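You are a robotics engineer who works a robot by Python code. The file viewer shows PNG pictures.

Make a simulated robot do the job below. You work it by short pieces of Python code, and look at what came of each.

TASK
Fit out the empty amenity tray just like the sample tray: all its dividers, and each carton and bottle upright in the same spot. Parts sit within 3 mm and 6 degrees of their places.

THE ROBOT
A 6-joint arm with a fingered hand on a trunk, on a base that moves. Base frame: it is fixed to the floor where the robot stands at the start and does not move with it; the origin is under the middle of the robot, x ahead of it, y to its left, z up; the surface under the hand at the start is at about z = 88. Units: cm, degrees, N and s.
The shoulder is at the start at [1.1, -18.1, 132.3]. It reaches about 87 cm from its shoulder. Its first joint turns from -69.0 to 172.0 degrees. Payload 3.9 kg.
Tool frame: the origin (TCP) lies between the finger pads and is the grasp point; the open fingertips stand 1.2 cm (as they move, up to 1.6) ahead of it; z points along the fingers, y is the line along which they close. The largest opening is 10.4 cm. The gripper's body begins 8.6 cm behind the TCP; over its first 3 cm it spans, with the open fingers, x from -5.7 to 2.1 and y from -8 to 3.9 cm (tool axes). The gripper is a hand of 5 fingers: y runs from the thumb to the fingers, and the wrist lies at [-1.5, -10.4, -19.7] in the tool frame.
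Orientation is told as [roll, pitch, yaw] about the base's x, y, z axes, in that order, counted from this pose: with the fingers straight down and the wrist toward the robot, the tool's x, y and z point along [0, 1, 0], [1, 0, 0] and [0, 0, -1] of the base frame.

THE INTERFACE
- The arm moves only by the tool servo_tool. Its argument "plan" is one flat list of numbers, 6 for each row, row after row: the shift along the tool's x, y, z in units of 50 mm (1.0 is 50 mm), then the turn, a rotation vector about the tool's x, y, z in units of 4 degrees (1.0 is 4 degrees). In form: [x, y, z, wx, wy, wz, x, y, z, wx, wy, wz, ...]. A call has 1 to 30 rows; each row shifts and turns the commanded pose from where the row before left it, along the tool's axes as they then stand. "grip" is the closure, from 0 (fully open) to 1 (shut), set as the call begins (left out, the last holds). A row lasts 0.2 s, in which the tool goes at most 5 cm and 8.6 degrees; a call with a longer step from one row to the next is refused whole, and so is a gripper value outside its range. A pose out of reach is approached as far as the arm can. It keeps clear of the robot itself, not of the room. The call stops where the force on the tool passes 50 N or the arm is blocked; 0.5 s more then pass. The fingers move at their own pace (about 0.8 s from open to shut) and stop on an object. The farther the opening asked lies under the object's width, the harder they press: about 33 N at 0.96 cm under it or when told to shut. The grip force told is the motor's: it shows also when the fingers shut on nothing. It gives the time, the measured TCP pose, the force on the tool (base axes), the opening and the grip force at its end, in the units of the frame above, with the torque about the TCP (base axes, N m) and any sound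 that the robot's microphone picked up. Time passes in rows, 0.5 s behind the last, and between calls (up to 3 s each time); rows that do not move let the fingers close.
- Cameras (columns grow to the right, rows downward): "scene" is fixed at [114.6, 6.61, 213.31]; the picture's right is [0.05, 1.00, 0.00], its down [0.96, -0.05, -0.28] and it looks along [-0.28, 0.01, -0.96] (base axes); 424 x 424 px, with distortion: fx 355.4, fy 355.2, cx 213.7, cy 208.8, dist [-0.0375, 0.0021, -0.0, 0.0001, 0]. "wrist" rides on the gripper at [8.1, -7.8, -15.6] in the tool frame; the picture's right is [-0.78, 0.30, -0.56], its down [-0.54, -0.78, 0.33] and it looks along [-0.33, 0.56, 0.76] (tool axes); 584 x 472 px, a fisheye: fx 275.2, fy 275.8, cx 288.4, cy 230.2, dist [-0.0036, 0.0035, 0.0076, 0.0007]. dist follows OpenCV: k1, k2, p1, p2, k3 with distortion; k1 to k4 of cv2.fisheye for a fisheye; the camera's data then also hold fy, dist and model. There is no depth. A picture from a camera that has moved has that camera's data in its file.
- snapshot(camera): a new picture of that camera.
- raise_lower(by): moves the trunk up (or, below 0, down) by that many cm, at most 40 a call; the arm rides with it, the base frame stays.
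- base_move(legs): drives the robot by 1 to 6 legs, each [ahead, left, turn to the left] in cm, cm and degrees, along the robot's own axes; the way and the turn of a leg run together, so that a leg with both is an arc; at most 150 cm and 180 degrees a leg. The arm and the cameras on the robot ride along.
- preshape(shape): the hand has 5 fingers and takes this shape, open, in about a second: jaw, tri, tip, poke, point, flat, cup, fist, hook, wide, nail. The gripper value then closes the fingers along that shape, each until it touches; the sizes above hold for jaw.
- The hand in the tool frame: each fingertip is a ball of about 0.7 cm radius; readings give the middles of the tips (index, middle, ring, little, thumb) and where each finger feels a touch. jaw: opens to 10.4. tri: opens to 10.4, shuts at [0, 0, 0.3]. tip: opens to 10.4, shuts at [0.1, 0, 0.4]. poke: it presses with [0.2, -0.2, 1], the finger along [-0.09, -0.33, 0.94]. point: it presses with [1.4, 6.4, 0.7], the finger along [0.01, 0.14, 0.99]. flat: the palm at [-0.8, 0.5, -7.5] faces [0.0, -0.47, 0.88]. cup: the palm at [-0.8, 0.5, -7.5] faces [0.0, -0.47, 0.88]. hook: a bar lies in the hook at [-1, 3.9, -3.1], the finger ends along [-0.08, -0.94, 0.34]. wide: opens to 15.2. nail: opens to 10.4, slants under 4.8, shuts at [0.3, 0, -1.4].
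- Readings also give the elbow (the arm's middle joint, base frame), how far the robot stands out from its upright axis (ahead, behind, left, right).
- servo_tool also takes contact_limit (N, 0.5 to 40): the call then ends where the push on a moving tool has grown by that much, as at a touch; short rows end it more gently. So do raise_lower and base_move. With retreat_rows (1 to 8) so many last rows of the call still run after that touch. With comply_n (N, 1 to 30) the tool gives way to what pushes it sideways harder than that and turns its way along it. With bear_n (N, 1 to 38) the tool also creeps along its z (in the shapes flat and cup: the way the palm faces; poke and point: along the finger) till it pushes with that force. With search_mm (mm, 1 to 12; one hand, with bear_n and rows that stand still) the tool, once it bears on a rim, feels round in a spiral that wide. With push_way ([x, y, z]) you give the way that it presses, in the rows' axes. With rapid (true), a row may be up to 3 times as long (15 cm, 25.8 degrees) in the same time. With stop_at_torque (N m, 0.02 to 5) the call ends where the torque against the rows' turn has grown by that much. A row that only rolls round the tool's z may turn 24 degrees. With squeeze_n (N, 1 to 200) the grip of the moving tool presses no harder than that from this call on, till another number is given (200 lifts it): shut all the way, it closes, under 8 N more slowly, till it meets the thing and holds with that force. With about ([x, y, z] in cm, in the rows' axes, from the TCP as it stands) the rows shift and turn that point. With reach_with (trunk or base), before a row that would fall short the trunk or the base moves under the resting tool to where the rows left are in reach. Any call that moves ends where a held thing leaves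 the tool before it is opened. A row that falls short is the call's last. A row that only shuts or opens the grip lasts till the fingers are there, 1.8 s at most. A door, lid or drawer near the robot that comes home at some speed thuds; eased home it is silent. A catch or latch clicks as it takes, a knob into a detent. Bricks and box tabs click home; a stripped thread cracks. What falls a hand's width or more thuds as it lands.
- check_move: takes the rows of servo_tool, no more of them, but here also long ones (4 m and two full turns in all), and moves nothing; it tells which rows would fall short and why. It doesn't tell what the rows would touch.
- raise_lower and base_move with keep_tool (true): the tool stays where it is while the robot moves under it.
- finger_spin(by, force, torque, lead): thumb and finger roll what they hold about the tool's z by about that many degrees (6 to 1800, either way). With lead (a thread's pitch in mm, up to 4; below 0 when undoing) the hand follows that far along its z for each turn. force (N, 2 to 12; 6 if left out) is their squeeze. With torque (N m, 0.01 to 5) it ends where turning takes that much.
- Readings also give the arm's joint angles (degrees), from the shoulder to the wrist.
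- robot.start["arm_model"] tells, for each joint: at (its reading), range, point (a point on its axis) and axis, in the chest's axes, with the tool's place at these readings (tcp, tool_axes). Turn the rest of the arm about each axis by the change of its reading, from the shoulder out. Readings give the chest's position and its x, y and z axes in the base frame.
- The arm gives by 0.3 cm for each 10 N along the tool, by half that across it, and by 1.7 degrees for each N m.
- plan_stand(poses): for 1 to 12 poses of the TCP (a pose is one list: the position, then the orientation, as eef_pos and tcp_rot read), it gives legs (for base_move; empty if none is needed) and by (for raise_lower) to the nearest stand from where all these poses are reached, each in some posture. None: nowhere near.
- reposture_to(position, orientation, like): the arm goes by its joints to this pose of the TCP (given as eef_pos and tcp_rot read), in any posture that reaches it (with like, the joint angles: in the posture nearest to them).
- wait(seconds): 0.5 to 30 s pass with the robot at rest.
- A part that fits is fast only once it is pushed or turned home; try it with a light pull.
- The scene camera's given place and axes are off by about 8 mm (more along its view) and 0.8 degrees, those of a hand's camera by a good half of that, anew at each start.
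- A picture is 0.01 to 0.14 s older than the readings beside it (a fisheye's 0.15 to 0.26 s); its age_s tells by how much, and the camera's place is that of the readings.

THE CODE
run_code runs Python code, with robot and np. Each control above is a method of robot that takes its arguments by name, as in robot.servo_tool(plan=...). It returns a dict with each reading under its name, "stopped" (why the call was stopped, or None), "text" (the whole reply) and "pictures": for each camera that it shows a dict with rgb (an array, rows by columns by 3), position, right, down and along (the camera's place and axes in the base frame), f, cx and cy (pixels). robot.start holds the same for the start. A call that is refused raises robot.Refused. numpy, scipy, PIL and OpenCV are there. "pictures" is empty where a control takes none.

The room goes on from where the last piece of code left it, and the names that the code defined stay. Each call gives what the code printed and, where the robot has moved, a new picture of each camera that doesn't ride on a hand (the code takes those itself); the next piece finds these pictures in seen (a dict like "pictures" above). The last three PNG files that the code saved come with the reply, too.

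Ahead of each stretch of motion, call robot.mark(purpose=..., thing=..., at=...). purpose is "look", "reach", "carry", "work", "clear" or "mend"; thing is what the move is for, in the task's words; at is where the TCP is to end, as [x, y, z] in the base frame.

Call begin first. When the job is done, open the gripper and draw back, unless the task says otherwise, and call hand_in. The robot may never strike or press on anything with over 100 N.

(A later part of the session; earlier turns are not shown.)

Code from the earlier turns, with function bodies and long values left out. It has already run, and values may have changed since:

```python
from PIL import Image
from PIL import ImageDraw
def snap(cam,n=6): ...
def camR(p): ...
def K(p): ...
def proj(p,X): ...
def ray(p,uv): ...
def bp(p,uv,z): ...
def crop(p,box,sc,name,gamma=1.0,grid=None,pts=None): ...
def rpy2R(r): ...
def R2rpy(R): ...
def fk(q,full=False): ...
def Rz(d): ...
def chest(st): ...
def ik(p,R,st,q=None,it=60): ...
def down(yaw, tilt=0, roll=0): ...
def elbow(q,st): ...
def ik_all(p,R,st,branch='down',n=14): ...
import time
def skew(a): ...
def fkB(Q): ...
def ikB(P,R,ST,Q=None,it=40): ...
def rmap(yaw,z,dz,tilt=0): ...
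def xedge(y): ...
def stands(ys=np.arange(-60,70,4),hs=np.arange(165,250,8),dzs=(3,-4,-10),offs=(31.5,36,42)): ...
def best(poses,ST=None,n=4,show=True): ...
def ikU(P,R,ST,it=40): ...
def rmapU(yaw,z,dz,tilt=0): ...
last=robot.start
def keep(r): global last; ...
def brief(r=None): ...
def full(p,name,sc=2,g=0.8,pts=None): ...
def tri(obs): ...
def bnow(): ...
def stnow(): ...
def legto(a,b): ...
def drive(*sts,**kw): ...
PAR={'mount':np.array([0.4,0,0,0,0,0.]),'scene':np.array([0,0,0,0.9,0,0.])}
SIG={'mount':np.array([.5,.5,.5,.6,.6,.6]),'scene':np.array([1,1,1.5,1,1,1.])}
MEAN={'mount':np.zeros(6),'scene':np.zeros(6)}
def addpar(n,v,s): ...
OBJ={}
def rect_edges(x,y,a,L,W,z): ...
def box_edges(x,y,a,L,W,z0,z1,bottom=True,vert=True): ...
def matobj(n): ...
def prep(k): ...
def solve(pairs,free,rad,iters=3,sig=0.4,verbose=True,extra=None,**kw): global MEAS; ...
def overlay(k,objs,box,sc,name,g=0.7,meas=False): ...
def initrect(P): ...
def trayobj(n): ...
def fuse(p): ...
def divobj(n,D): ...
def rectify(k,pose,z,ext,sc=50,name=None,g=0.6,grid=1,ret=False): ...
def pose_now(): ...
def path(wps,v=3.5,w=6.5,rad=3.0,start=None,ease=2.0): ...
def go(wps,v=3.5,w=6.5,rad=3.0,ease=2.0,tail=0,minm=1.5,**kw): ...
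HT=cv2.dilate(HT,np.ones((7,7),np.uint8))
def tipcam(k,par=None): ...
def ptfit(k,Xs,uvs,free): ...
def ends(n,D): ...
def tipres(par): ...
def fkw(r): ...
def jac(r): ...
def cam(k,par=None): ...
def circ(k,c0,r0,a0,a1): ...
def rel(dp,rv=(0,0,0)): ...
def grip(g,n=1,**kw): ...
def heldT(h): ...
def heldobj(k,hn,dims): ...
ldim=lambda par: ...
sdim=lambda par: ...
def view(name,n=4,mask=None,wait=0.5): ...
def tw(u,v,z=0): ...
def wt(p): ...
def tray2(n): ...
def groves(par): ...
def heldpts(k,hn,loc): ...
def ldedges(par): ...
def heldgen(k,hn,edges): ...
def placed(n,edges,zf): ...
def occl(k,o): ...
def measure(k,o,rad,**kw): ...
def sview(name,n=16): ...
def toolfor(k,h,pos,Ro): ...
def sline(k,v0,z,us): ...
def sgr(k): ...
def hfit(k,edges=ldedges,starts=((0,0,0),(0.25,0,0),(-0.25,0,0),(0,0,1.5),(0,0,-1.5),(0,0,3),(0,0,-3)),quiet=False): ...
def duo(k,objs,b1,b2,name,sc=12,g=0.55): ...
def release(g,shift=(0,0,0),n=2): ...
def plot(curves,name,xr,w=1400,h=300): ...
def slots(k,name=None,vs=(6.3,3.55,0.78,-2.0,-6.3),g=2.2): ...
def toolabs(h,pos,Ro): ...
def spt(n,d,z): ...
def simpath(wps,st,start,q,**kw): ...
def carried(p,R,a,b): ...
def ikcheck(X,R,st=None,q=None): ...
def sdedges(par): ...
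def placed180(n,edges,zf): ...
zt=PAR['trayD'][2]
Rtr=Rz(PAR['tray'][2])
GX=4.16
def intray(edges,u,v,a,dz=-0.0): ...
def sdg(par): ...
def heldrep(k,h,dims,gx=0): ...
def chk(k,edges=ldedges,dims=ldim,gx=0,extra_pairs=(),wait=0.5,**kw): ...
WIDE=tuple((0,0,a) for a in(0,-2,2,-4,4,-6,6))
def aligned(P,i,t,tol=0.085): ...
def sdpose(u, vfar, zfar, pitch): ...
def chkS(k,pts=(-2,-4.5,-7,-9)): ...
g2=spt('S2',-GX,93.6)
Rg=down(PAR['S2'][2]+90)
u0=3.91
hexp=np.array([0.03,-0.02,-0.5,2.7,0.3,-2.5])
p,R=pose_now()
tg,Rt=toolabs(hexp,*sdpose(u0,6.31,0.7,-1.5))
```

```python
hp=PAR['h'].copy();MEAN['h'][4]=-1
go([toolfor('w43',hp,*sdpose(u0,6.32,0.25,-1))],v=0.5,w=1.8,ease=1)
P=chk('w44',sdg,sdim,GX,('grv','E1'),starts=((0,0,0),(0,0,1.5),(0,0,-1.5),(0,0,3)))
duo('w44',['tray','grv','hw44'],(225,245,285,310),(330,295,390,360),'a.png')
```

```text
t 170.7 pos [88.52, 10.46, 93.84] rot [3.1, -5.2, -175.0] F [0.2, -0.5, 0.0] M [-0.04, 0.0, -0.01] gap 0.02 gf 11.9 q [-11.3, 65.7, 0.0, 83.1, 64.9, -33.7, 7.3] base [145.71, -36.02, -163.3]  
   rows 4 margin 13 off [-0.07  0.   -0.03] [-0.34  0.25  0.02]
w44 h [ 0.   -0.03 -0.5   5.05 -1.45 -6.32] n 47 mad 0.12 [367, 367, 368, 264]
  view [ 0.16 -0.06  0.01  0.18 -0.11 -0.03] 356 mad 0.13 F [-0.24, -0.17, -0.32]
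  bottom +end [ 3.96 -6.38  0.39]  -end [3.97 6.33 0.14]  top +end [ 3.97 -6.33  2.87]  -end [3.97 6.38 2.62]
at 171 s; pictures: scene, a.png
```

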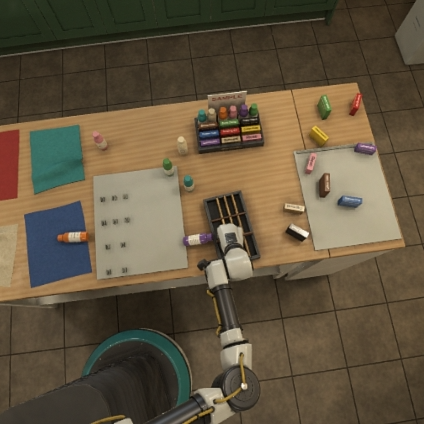

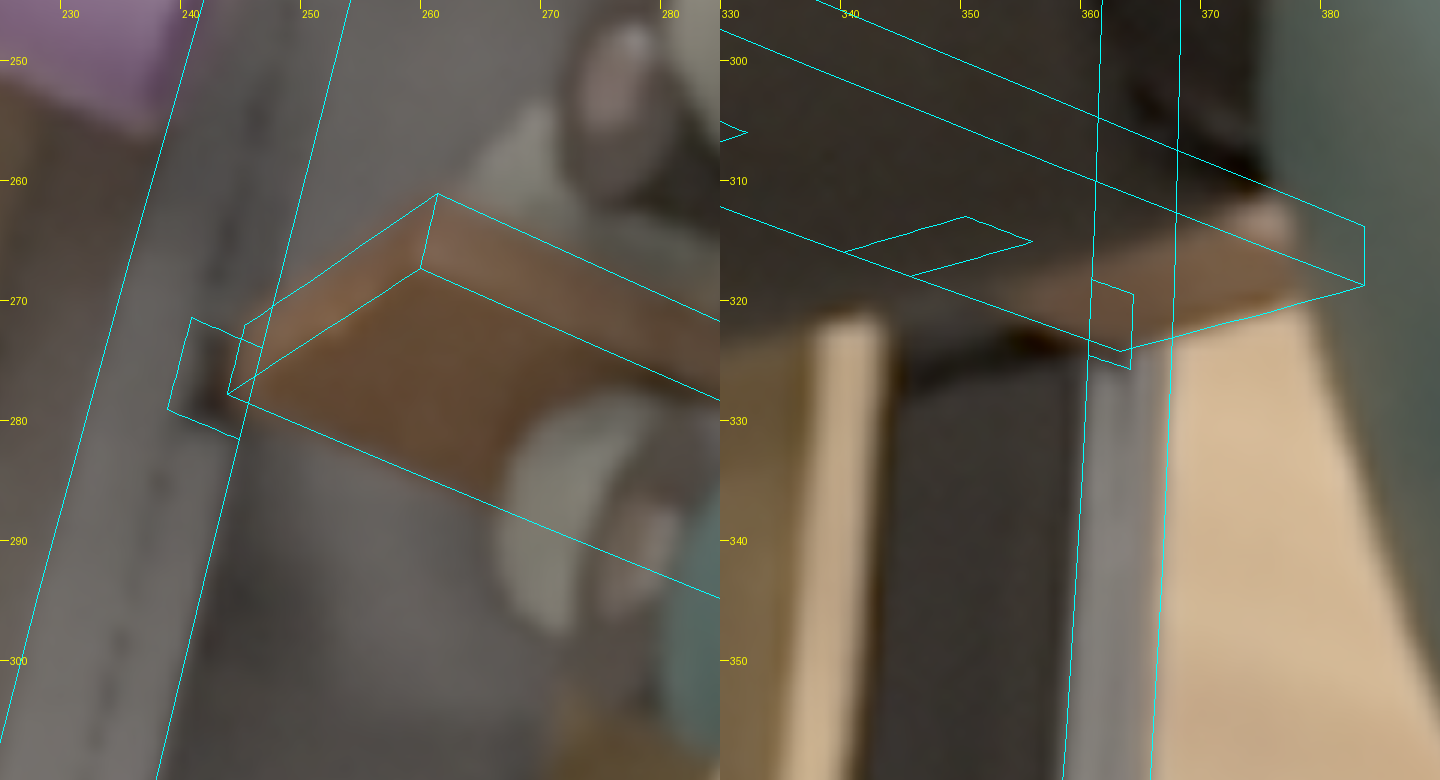

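```python
hp=PAR['h'].copy()
robot.mark(purpose='work',thing='short divider',at=tw(u0,-GX,90.9).tolist())
go([toolfor('w44',hp,*sdpose(3.92,6.33,0.03,-1)),toolfor('w44',hp,*sdpose(3.92,6.35,-0.85,-0.5))],v=0.3,w=0.8,ease=0.5,rad=0.03,contact_limit=6)
SIG['h'][:]=[.2,.1,.06,3,4,3]
P=chkS('w45',(-1.5,-4,-6));overlay('w45',['tray','grv','hw45'],(230,230,400,370),8,'a.png',0.55)
```

```text
t 172.7 pos [88.59, 10.46, 92.77] rot [2.2, -4.9, -174.9] F [0.1, -0.3, 0.4] M [0.02, -0.01, 0.0] gap 0.02 gf 11.7 q [-9.4, 62.9, 0.0, 81.8, 62.5, -35.0, 5.7] base [145.71, -36.02, -163.3]  
   rows 5 margin 14 off [ 0.15 -0.04  0.03] [ 0.21 -0.11 -0.07]
w45 [-0.04 -0.03 -0.5   4.04 -0.23 -5.97] [260, 260, 246, 244, 254, 253, 237, 228, 243]
  view [ 0.07 -0.04 -0.04  0.08 -0.1   0.01] F [0.02, 0.18, -0.32]
  bottom +end [ 3.88 -6.42 -0.67]  -end [ 3.95  6.29 -1.03]  top +end [ 3.92 -6.35  1.81]  -end [3.99 6.36 1.45]
at 173 s; pictures: scene, a.png
```

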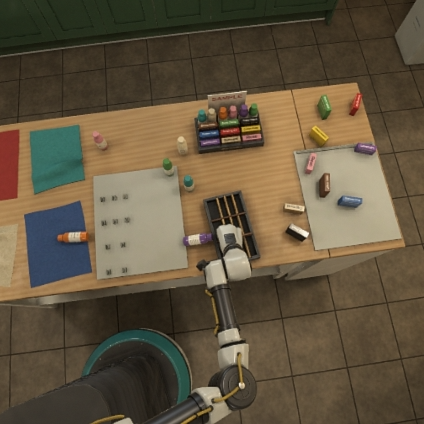

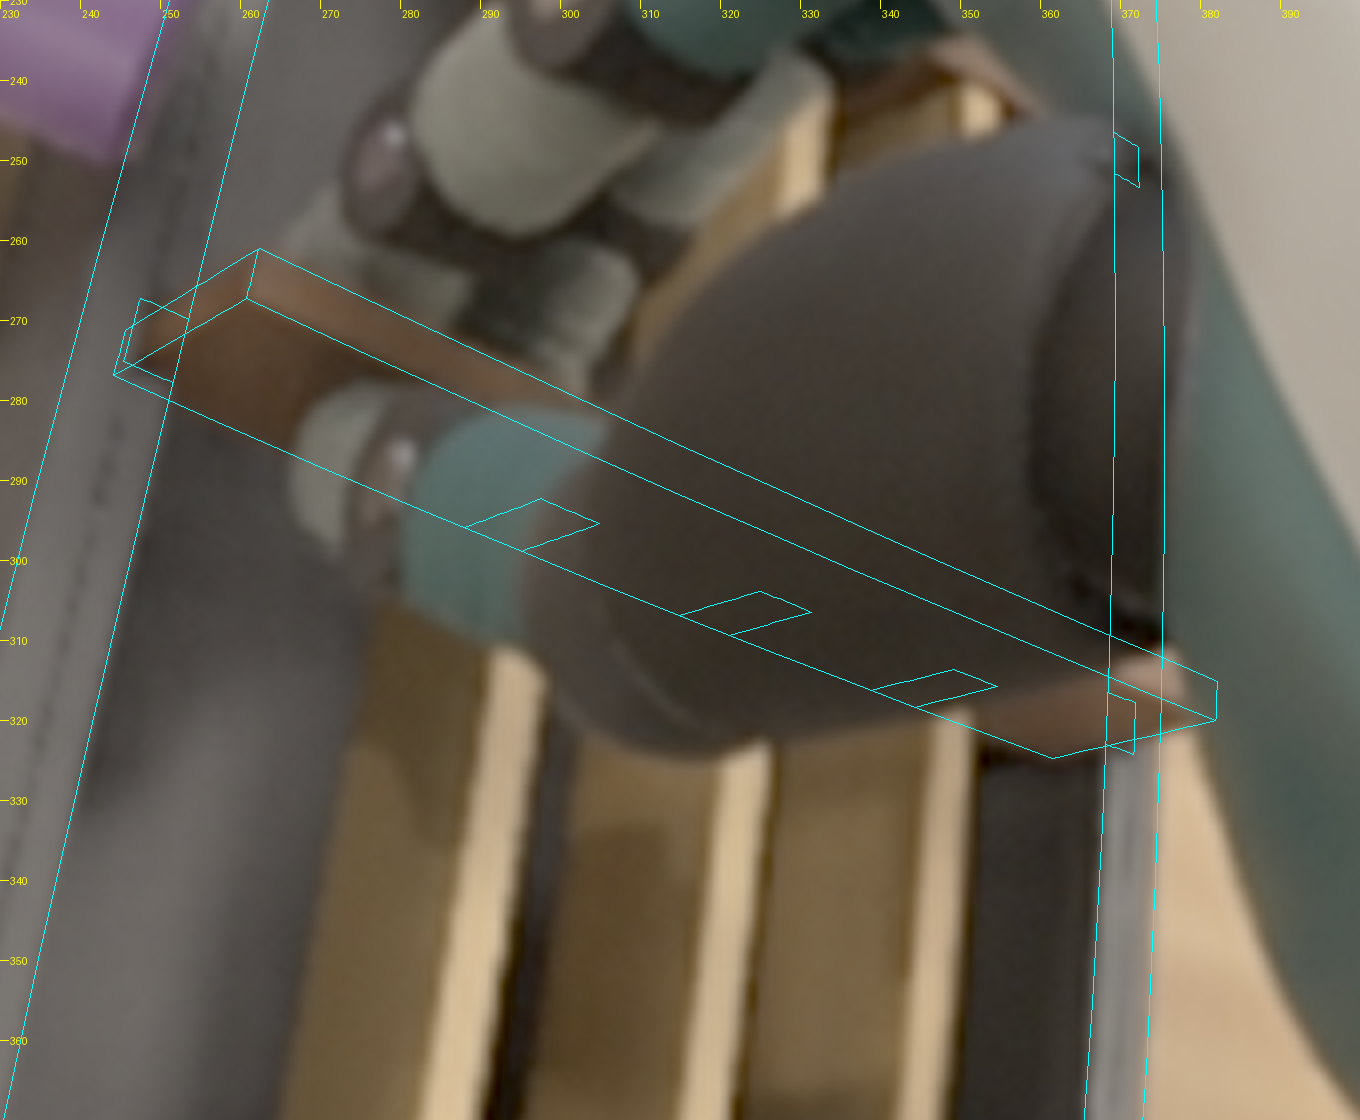

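```python
p,R=pose_now()
go([(p+Rtr@[0,0.02,-2.0],R)],v=0.35,ease=0.5,contact_limit=8)
p,R=pose_now();print(p[2]-zt)
if p[2]-zt<-0.3:
    robot.mark(purpose='clear',thing='short divider',at=(p+[0,0,5]).tolist())
    release(0.88,(0,0,0));p,R=pose_now();go([(p+[0,0,4.5],R)],v=1.8,ease=1)
OBJ['E2']=intray(sdedges,3.93,0,-90)
view('w46',mask=HT);SIG['v_w46'][:]=[.15,.15,.1,.1,.1,.3];solve([('w46','tray')],['v_w46'],2,iters=2,step=3,endm=1.5,verbose=2)
overlay('w46',['tray','E1','E2'],(200,160,400,380),6,'a.png',0.55)
```

```text
t 174.9 pos [88.48, 10.25, 91.07] rot [2.1, -5.0, -174.8] F [0.9, 0.4, 4.3] M [0.02, 0.02, 0.02] gap 0.02 gf 11.9 q [-6.5, 59.1, 0.0, 78.8, 61.6, -35.8, 1.7] base [145.71, -36.02, -163.3]  
   rows 7 margin 17 off [-0.07 -0.2   0.26] [0.12 0.14 0.06]
-0.4499612402113229
t 177.3 pos [88.51, 10.31, 91.04] rot [2.2, -4.9, -174.9] F [0.6, -0.1, 0.3] M [0.02, -0.01, 0.02] gap 1.28 gf 0.0 q [-6.3, 59.1, 0.0, 78.7, 61.7, -36.0, 1.7] base [145.71, -36.02, -163.3]  
   touch None
t 178.6 pos [88.52, 10.28, 95.26] rot [2.2, -4.9, -174.9] F [-0.1, -0.5, 0.2] M [-0.01, 0.03, 0.0] gap 1.28 gf 0.1 q [-13.2, 68.4, 0.0, 85.3, 64.0, -33.3, 11.1] base [145.71, -36.02, -163.3]  
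   rows 4 margin 9 off [ 0.01 -0.03 -0.28] [-0.  0. -0.]
n 333 mad px 0.14
  v_w46 [ 0.09 -0.    0.01  0.14 -0.11  0.01] +- [0.01 0.01 0.02 0.07 0.08 0.05]
at 179 s; pictures: scene, a.png
```

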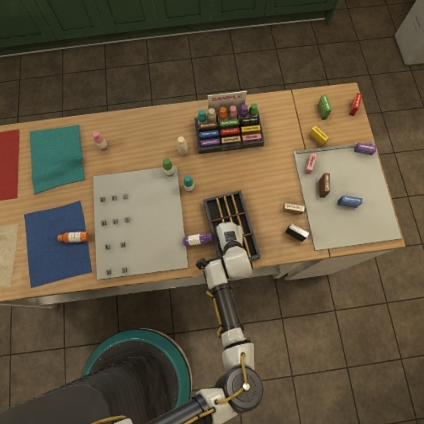

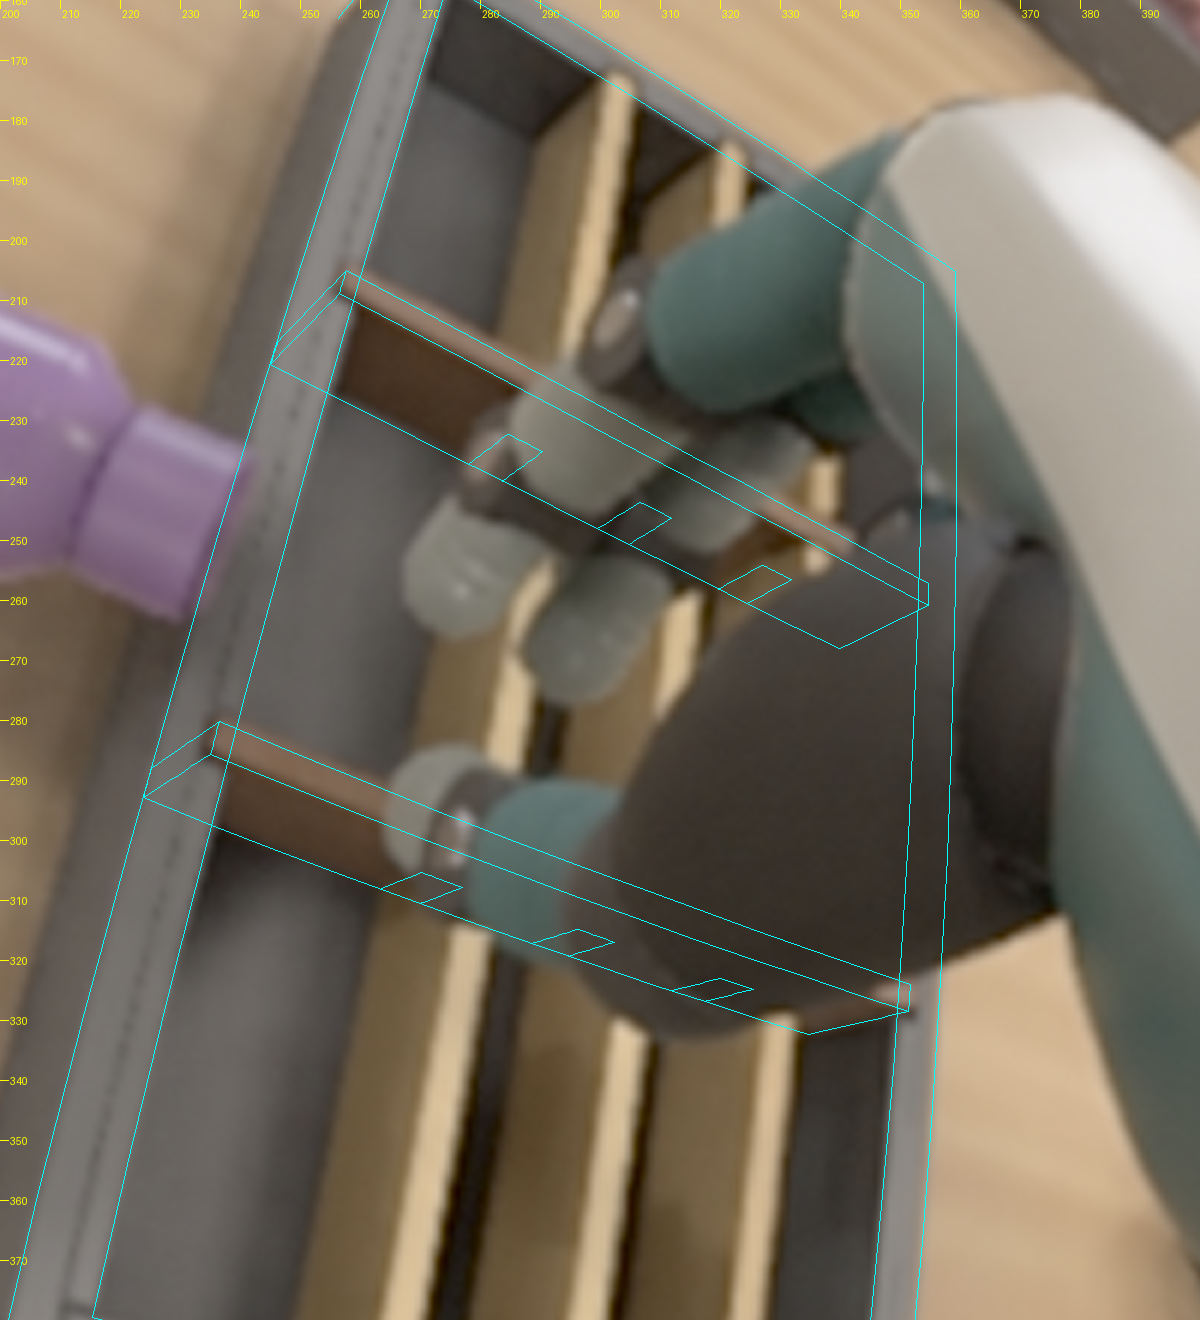

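```python
cs=cam('s0')
TOPS=dict(green=((323.5,95),(328.5,110),2),red=((359,93.5),(355.5,107.5),1),yellow=((313,126.5),(326.5,138.5),1),purple=((357.5,144),(375.5,147.5),0),pink=((313.5,153),(308.5,169.5),0),brown=((327,173),(327,190.5),2),blue=((342,197.5),(361.5,200),1),cream=((284.5,205.5),(304,208.5),0),black=((289.5,225),(307.5,235),2))
addpar('CD',[7.0,2.0,4.0,5.6,7.2],[.2,.2,.5,.5,.5]);ROW={n:t[2] for n,t in TOPS.items()}
ONMAT=dict(green=0,red=0,yellow=0,purple=1,pink=1,brown=1,blue=1,cream=0,black=0)
PAR['zt'][:]=MEAN['zt'][:]=88.52;SIG['zt'][:]=0.15
def cdim(n): return lambda par:(par['CD'][0],par['CD'][1],par['CD'][2+ROW[n]])
def cartobj(n):
    def f(par):
        x,y,a,z0=par[n];L,W,Hh=cdim(n)(par);return box_edges(x,y,a,L,W,z0,z0+Hh)
    return f
for n,(a,b,r) in TOPS.items():
    z0=88.52+0.3*ONMAT[n];P=bp(cs,[a,b],z0+PAR['CD'][2+r]);d=P[1]-P[0]
    addpar(n,[*P.mean(0)[:2],np.degrees(np.arctan2(d[1],d[0])),z0],[1,1,8,.1]);OBJ[n]=cartobj(n);print(n,PAR[n],np.linalg.norm(d).round(1))
CN=list(TOPS)
overlay('w6',CN,(80,50,330,360),4,'a.png');overlay('w9',CN,(80,190,430,472),4,'b.png');overlay('w3',CN,(120,30,370,220),5,'c.png')
```

```text
green [37.82 52.72  8.09 88.52] 6.8
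red [ 36.39  65.7  -21.64  88.52] 6.7
yellow [49.67 49.09 39.79 88.52] 6.9
purple [55.31 66.44 75.12 88.82] 6.8
pink [ 60.66  44.69 -22.52  88.82] 7.1
brown [70.21 48.33 -8.1  88.82] 6.6
blue [76.44 56.76 79.49 88.82] 6.9
cream [77.92 36.54 77.98 88.52] 7.0
black [87.08 36.28 56.55 88.52] 6.8
at 179 s; pictures: a.png, b.png, c.png
```

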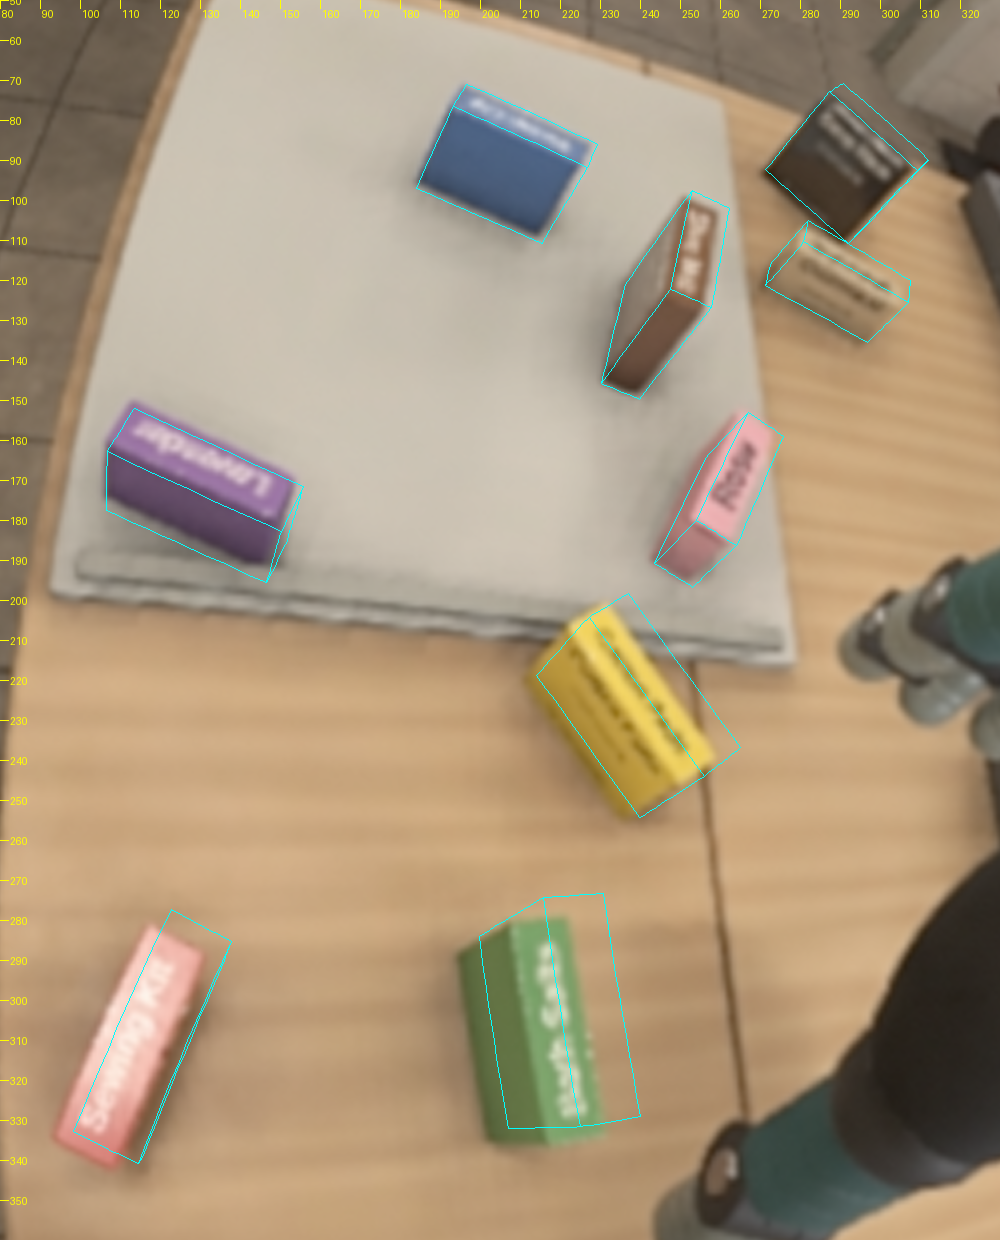

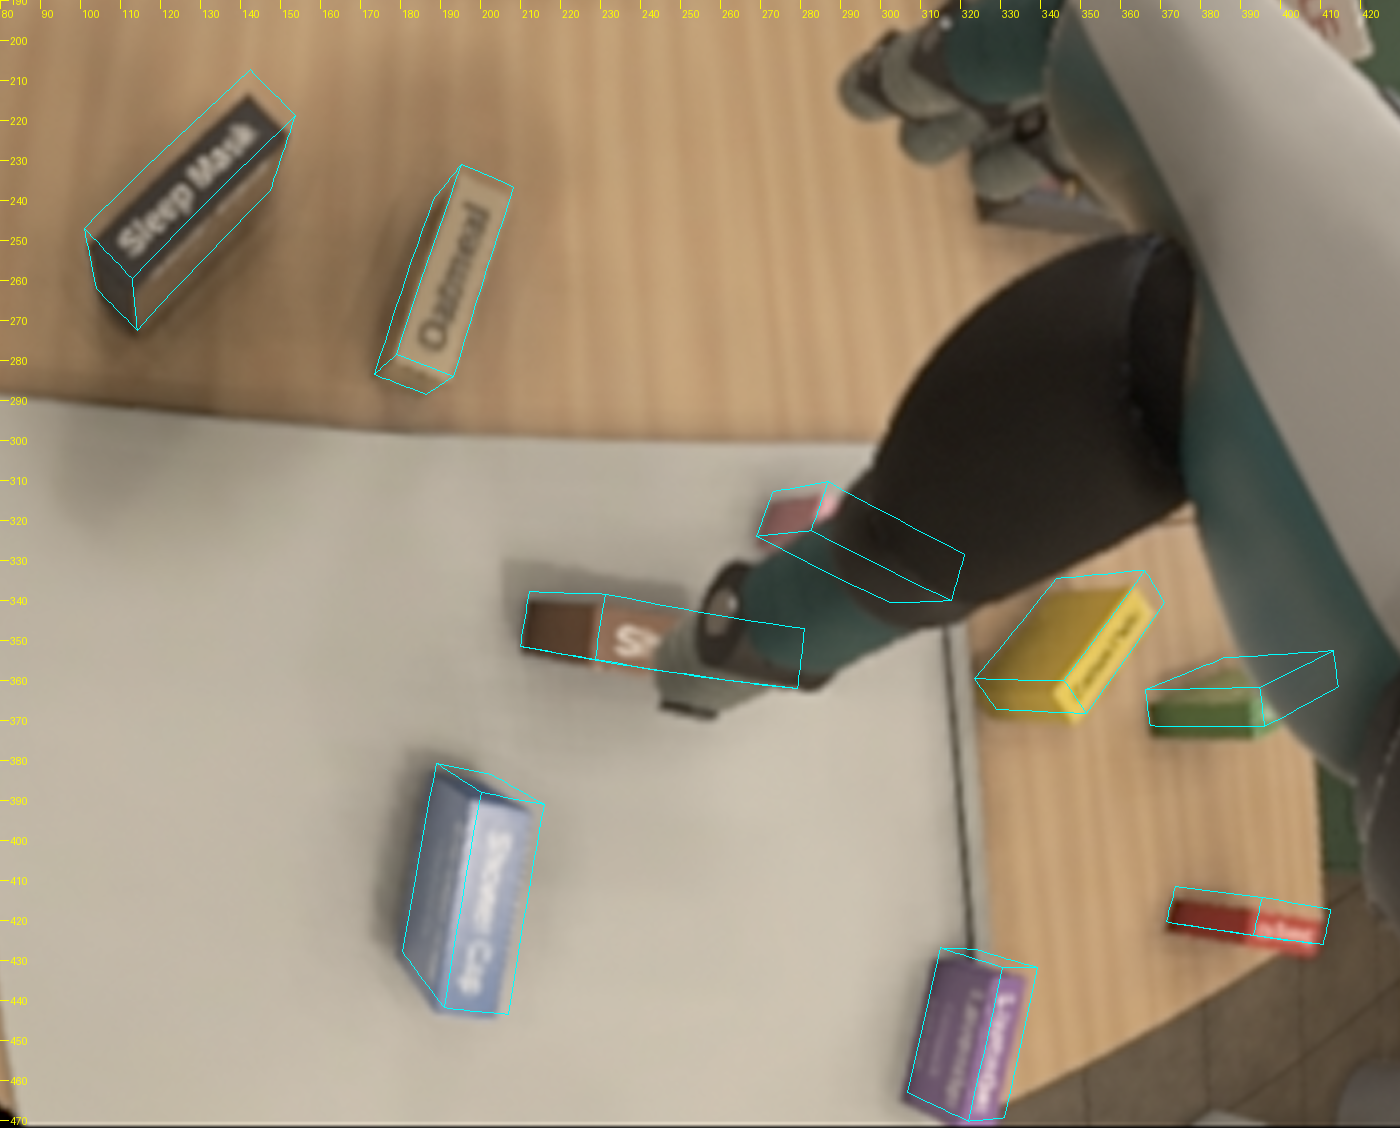

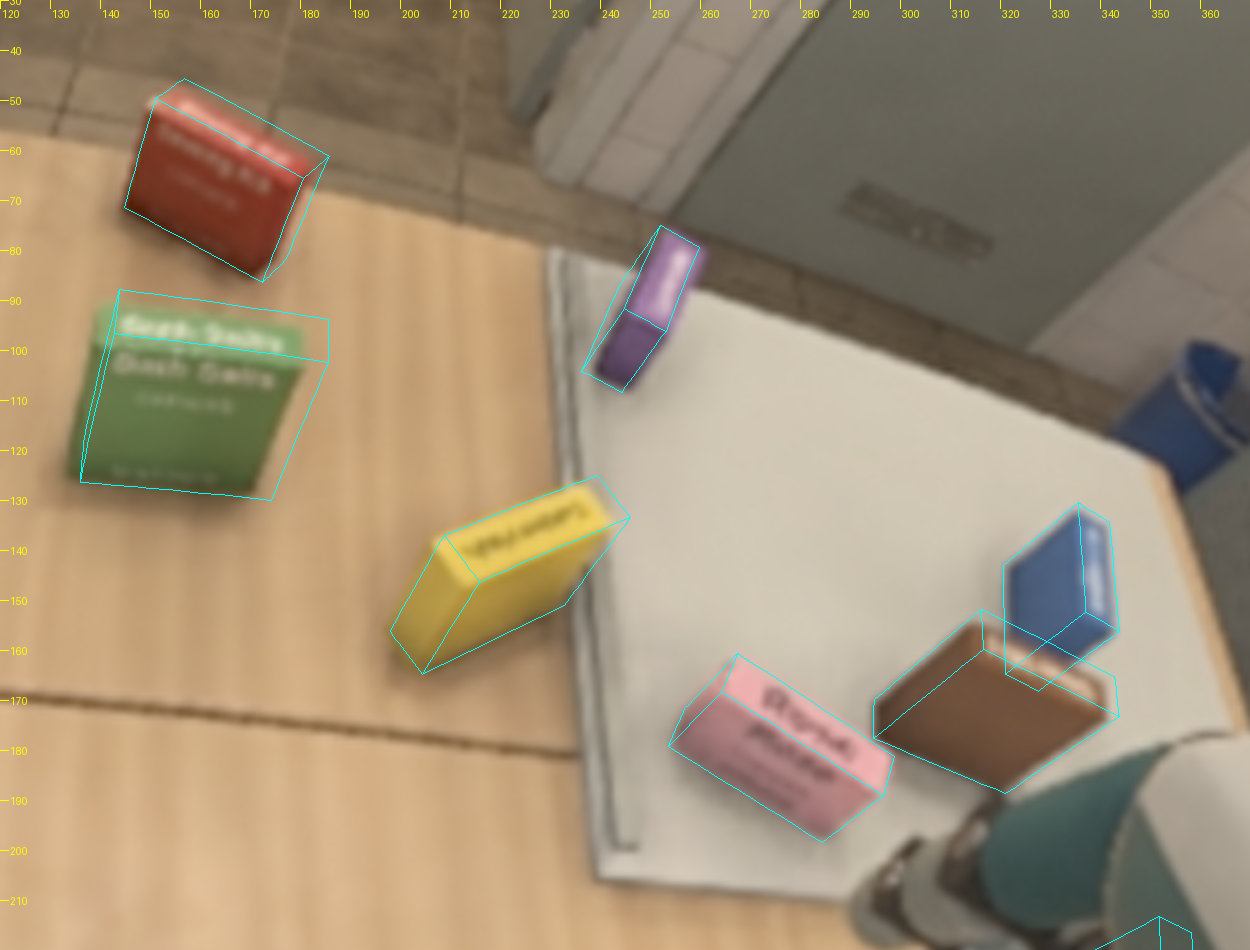

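```python
PAR['CD'][:]=[6.95,2.0,4.0,5.3,6.6]
for n,d in dict(green=(-0.45,0.55),red=(-0.4,0.5),yellow=(-0.2,0.35),brown=(-0.1,0.2),black=(-0.1,0.25),blue=(-0.1,0.15),purple=(0.1,0.2),pink=(0,0.2)).items(): PAR[n][:2]+=d
DV=['w2','w3','w4','w5','w6','w7','w8','w9']
cp=[(k,n) for k in DV for n in CN]
for rad in(3.5,2): res=solve(cp,CN+['CD'],rad,iters=2,step=3,endm=2,verbose=False)
anch=[(k,'tray') for k in('w2','w3','w6','w9','w8','w5','w4')]+[(k,'samp') for k in DV+['w1','w10','w11','w40','w41','w35']]
res=solve(cp+anch+[('w33',n) for n in('black','cream')],CN+['CD','samp']+['v_'+k for k in DV+['w1','w10','w11']],1.5,iters=2,step=3,endm=2,verbose=2)
I=Image.new('RGB',(1500,3*420))
for i,n in enumerate(CN):
    x,y,a,z0=PAR[n];k={'green':'w6','red':'w6','yellow':'w4','purple':'w7','pink':'w6','brown':'w6','blue':'w9','cream':'w9','black':'w9'}[n]
    m=rectify(k,(x,y,a),z0+PAR['CD'][2+ROW[n]],(-5,5,-4,4),48,g=0.8);ImageDraw.Draw(m).text((30,30),n,fill='white');I.paste(m,((i%3)*500,(i//3)*420))
I.save('a.png');overlay('w6',CN,(80,50,330,360),4,'b.png')
```

```text
n 4484 mad px 0.24
  green [37.5  53.4   8.48 88.17] +- [0.03 0.03 0.24 0.04]
  red [ 36.36  66.24 -21.91  88.27] +- [0.04 0.04 0.31 0.04]
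  yellow [49.72 49.59 39.13 88.23] +- [0.03 0.03 0.22 0.03]
  purple [55.9  66.58 74.65 88.99] +- [0.04 0.03 0.27 0.03]
  pink [ 60.91  45.   -20.94  88.87] +- [0.03 0.03 0.41 0.03]
  brown [70.33 48.5  -7.02 88.96] +- [0.03 0.02 0.29 0.03]
  blue [76.71 56.94 78.85 89.04] +- [0.03 0.03 0.24 0.04]
  cream [77.89 36.72 77.11 88.09] +- [0.02 0.03 0.34 0.03]
  black [86.99 36.59 56.28 88.22] +- [0.02 0.03 0.31 0.04]
  CD [6.88 1.94 3.88 5.22 6.64] +- [0.01 0.01 0.03 0.03 0.03]
  samp [ 45.48  15.36 -85.36] +- [0.02 0.02 0.06]
  v_w2 [ 0.11  0.07  0.02 -0.06 -0.06 -0.01] +- [0.04 0.04 0.04 0.05 0.06 0.04]
  v_w3 [ 0.13  0.03  0.06  0.03 -0.04  0.01] +- [0.03 0.03 0.02 0.05 0.06 0.04]
  v_w4 [ 0.26  0.05  0.07  0.06 -0.05  0.04] +- [0.04 0.04 0.03 0.06 0.06 0.05]
  v_w5 [ 0.54 -0.24  0.01 -0.04 -0.01  0.56] +- [0.08 0.07 0.04 0.06 0.04 0.06]
  v_w6 [ 0.17 -0.14  0.04  0.01  0.03 -0.01] +- [0.04 0.04 0.04 0.06 0.05 0.05]
  v_w7 [-0.3  -0.26 -0.04  0.06 -0.03 -0.04] +- [0.04 0.04 0.03 0.07 0.08 0.06]
  v_w8 [-0.03 -0.22  0.03  0.04  0.04  0.15] +- [0.06 0.05 0.04 0.04 0.06 0.06]
  v_w9 [-0.02  0.44 -0.05 -0.13  0.01  0.02] +- [0.03 0.03 0.02 0.04 0.05 0.04]
  v_w1 [ 0.06 -0.   -0.11 -0.21 -0.12 -0.21] +- [0.12 0.11 0.14 0.16 0.25 0.15]
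  v_w10 [ 0.08  0.36 -0.    0.01  0.01 -0.09] +- [0.08 0.11 0.05 0.1  0.09 0.18]
  v_w11 [ 0.01  0.51  0.01  0.02  0.04 -0.07] +- [0.09 0.1  0.05 0.1  0.09 0.17]
at 179 s; pictures: a.png, b.png
```

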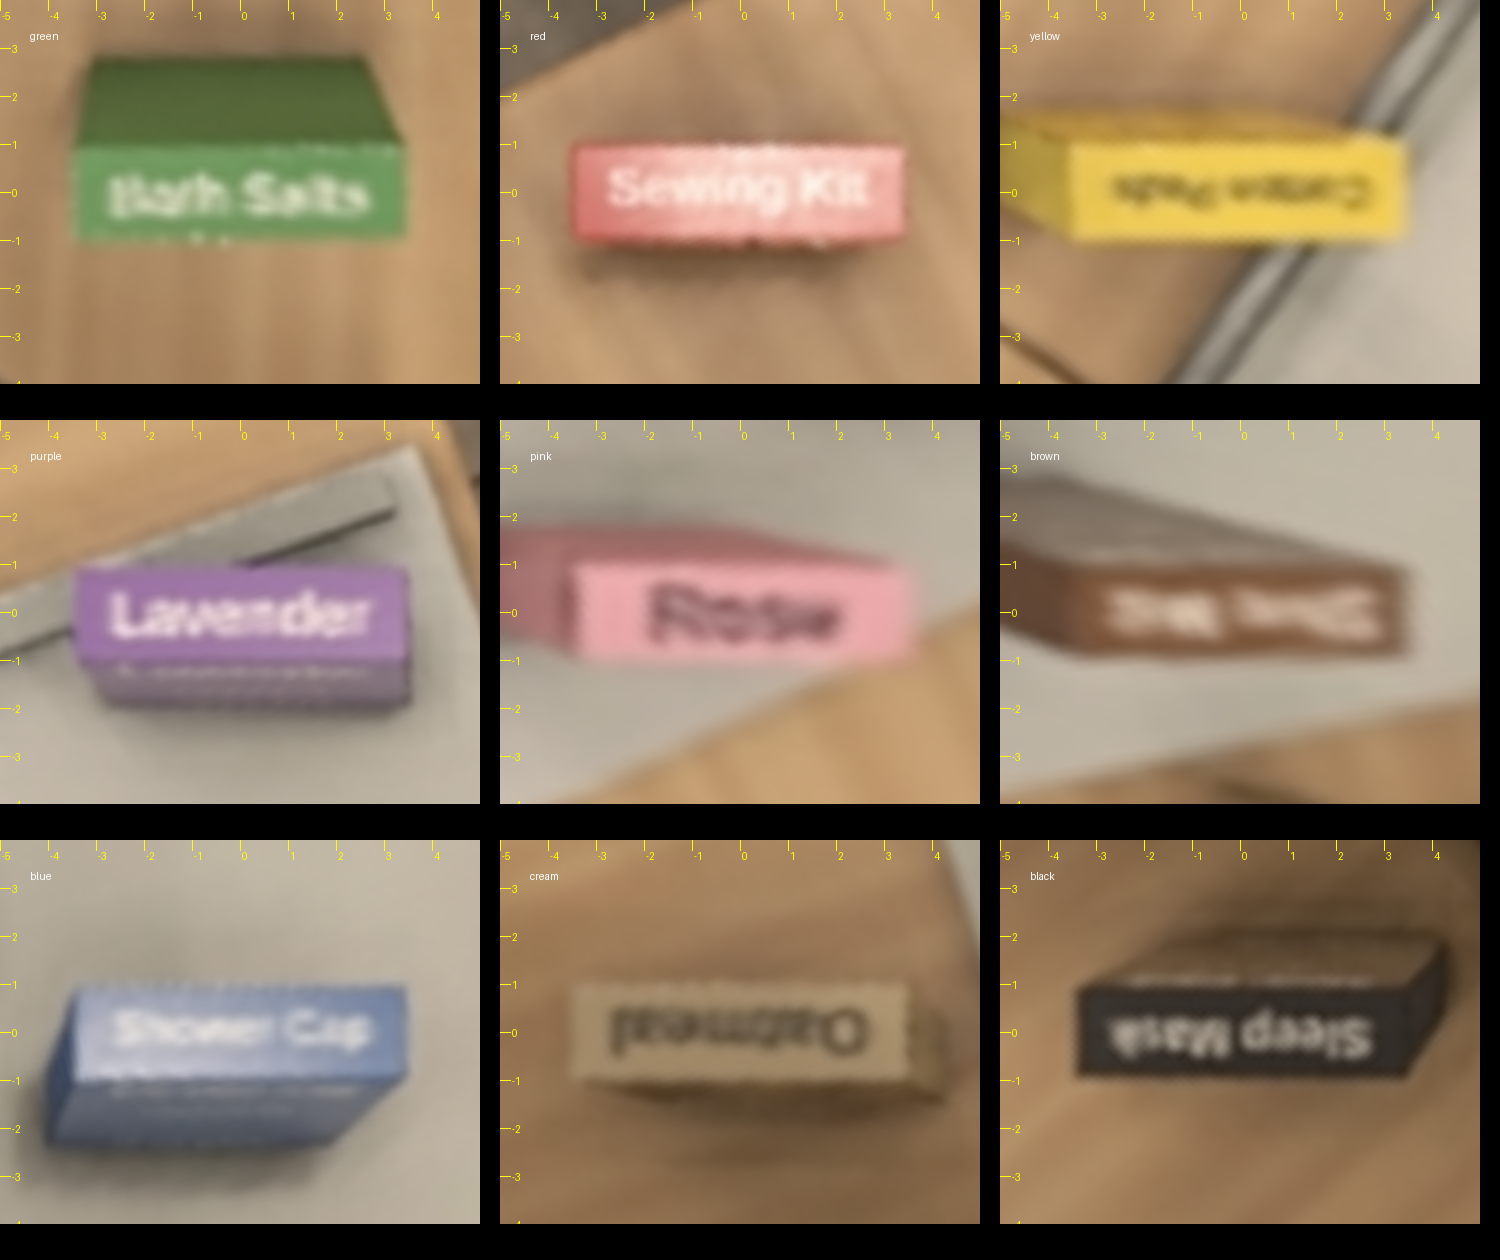

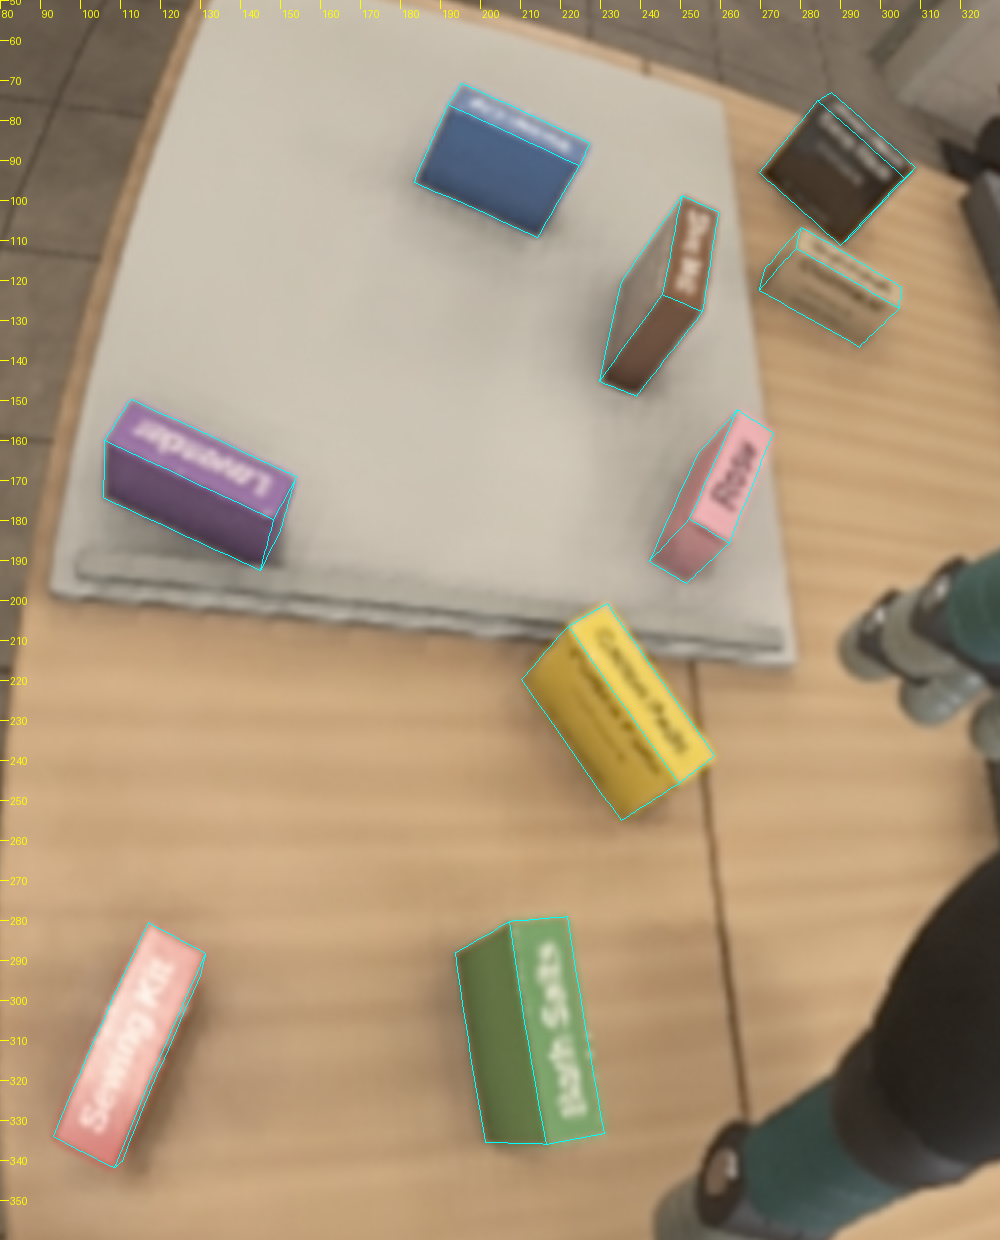

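```python
for n in('yellow','brown','cream','black'): PAR[n][2]+=180
for n in CN: MEAN[n]=PAR[n].copy();SIG[n][:]=[.5,.5,3,.1]
PAR['zt'][:]=MEAN['zt'][:]=88.2
PAR['CD'][:]=MEAN['CD'][:]=[6.9,1.95,3.9,5.25,6.65];SIG['CD'][:]=.05
ZF=zt-2.47
SLOT=dict(purple=(7.87,4.95),cream=(0,4.95),pink=(-7.87,4.95),blue=(7.87,2.16),red=(0,2.16),yellow=(-7.87,2.16),brown=(7.87,-0.62),green=(0,-0.62),black=(-7.87,-0.62))
CORN=np.array([93.4,76.0]);tn=Rz(4.65)[:2,0];ts=Rz(4.65)[:2,1]
def arc2xy(s,o):
    # s<0: along the far side; 0..50: round the corner; >50: along the table's end
    if s<=0: return CORN+ts*s+tn*o
    if s<=50: a=np.radians(90*s/50);return CORN+o*(tn*np.cos(a)+ts*np.sin(a))
    return CORN+ts*o-tn*(s-50)
SS=[(s,o,h) for s in np.arange(-140,96,4) for o in(32,36,41,47,54) for h in np.arange(160,300,6) if not(s<-20 and h>256) and not(s>30 and h<205)]
SA=np.array([[*arc2xy(s,o),h,2.8] for s,o,h in SS]);SS=np.array(SS,float);print(len(SA))
def marg(poses,SA=SA):
    m=np.full(len(SA),99.);d=np.linalg.norm(SA[:,:2]-poses[0][0][:2],axis=1);m[(d>88)|(d<36)]=-99
    for p,R in poses:
        ok=m>0
        if ok.any(): m[ok]=np.minimum(m[ok],ikB(p,R,SA[ok],it=22)[1])
    return m
t=time.time();CM={}
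for n in CN:
    x,y,a,z0=PAR[n];Hc=PAR['CD'][2+ROW[n]]
    for fl in(0,180):
        pk=[(np.array([x,y,z0+Hc+dz]),down(a-90+fl)) for dz in(-0.2,7)]
        pl=[(tw(*SLOT[n],ZF+Hc+dz),down(PAR['tray'][2]+180-90+fl)) for dz in(-0.2,7)]
        CM[n,fl]=(marg(pk),marg(pl));print(n,fl,'pick yaw %.0f'%((a-90+fl)%360),CM[n,fl][0].max().round(),CM[n,fl][1].max().round(),'both',np.minimum(*CM[n,fl]).max().round())
print(time.time()-t)
```

```text
5390
green 0 pick yaw 278 42.0 29.0 both -99.0
green 180 pick yaw 98 -9.0 39.0 both -99.0
red 0 pick yaw 248 43.0 31.0 both -99.0
red 180 pick yaw 68 4.0 40.0 both -99.0
yellow 0 pick yaw 129 26.0 25.0 both -7.0
yellow 180 pick yaw 309 40.0 39.0 both -99.0
purple 0 pick yaw 345 34.0 31.0 both -99.0
purple 180 pick yaw 165 41.0 43.0 both 24.0
pink 0 pick yaw 249 42.0 25.0 both 3.0
pink 180 pick yaw 69 6.0 39.0 both 1.0
brown 0 pick yaw 83 17.0 31.0 both 0.0
brown 180 pick yaw 263 42.0 42.0 both 24.0
blue 0 pick yaw 349 32.0 31.0 both -6.0
blue 180 pick yaw 169 43.0 41.0 both 26.0
cream 0 pick yaw 167 45.0 31.0 both 18.0
cream 180 pick yaw 347 20.0 41.0 both 20.0
black 0 pick yaw 146 41.0 27.0 both 23.0
black 180 pick yaw 326 35.0 38.0 both 25.0
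44.49266719818115
at 179 s; pictures: none, as the robot has not moved
```

```python
import itertools
def bcost(A,B):
    # A,B rows of SS
    d=np.hypot((A[:,None,0]-B[None,:,0])*1.05,A[:,None,1]-B[None,:,1]);h=np.abs(A[:,None,2]-B[None,:,2])
    return np.hypot(d,0.7*h)+np.where((d<0.1)&(h<0.1),0,30)
MM=13
def step(state,n):
    # state: (rows of SS, world yaw, cost, history)
    A,ya,c,hist=state;outs=[]
    for fl in(0,180):
        mp,ml=CM[n,fl];ip=np.where(mp>=MM)[0];il=np.where(ml>=MM)[0]
        if len(ip)==0: continue
        yp=PAR[n][2]-90+fl;yl=PAR['tray'][2]+90+fl;w=lambda a:(a+180)%360-180
        C=c[:,None]+bcost(A,SS[ip])+0.25*np.abs(w(ya-A[:,2])[:,None]-w(yp-SS[ip,2])[None])+np.maximum(0,22-mp[ip])[None]*1.0
        j=C.argmin(0);c1=C.min(0)
        C=c1[:,None]+bcost(SS[ip],SS[il])+0.25*np.abs(w(yp-SS[ip,2])[:,None]-w(yl-SS[il,2])[None])+np.maximum(0,22-ml[il])[None]*1.0
        k=C.argmin(0);outs.append((SS[il],np.full(len(il),yl),C.min(0),[hist[j[k[i]]]+[(n,fl,ip[k[i]],il[i])] for i in range(len(il))]))
    return merge(outs)
def merge(outs,keepn=600):
    A=np.concatenate([o[0] for o in outs]);y=np.concatenate([o[1] for o in outs]);c=np.concatenate([o[2] for o in outs]);h=sum([o[3] for o in outs],[])
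    o=np.argsort(c);seen_=set();kp=[]
    for i in o:
        key=(*A[i],round(y[i]))
        if key not in seen_: seen_.add(key);kp.append(i)
        if len(kp)>=keepn: break
    return A[kp],y[kp],c[kp],[h[i] for i in kp]
b=bnow();s0=np.array([[(b[:2]-CORN)@ts,(b[:2]-CORN)@tn,b[2]%360]]);print(s0)
cols=[('purple','blue','brown'),('cream','red','green'),('pink','yellow','black')]
ST_={(0,0,0):(s0,np.array([185.]),np.zeros(1),[[]])}
for tot in range(1,10):
    for key in itertools.product(range(4),repeat=3):
        if sum(key)!=tot or max(key)-min(key)>2: continue
        outs=[]
        for i in range(3):
            pk=tuple(key[j]-(j==i) for j in range(3))
            if key[i]>0 and pk in ST_: outs.append(step(ST_[pk],cols[i][key[i]-1]))
        if outs: ST_[key]=merge(outs)
A,y,c,h=ST_[(3,3,3)];cf=c+bcost(A,np.array([[-100,32,210.]]))[:,0];i=cf.argmin();PLAN=h[i];print(c[i])
for n,fl,a,b in PLAN: print(n,fl,'pick',SA[a][:3].round(),CM[n,fl][0][a].round(),'place',SA[b][:3].round(),CM[n,fl][1][b].round())
```

```text
[[-115.89   43.06  196.7 ]]
1340.1203144970016
pink 0 pick [130.  23. 214.] 23.0 place [141.  -0. 196.] 16.0
yellow 0 pick [130.  23. 232.] 16.0 place [140.   4. 196.] 14.0
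purple 180 pick [133.  35. 214.] 23.0 place [125.  79. 274.] 37.0
cream 180 pick [125.  79. 274.] 20.0 place [125.  79. 274.] 40.0
red 0 pick [108. 104. 262.] 22.0 place [147.   0. 190.] 16.0
blue 180 pick [142.  56. 232.] 26.0 place [142.  56. 232.] 25.0
brown 180 pick [142.  56. 232.] 30.0 place [142.  56. 232.] 23.0
green 0 pick [ 93. 108. 268.] 21.0 place [137. -21. 178.] 14.0
black 0 pick [137. -21. 178.] 39.0 place [137. -21. 178.] 19.0
at 179 s; pictures: none, as the robot has not moved
```

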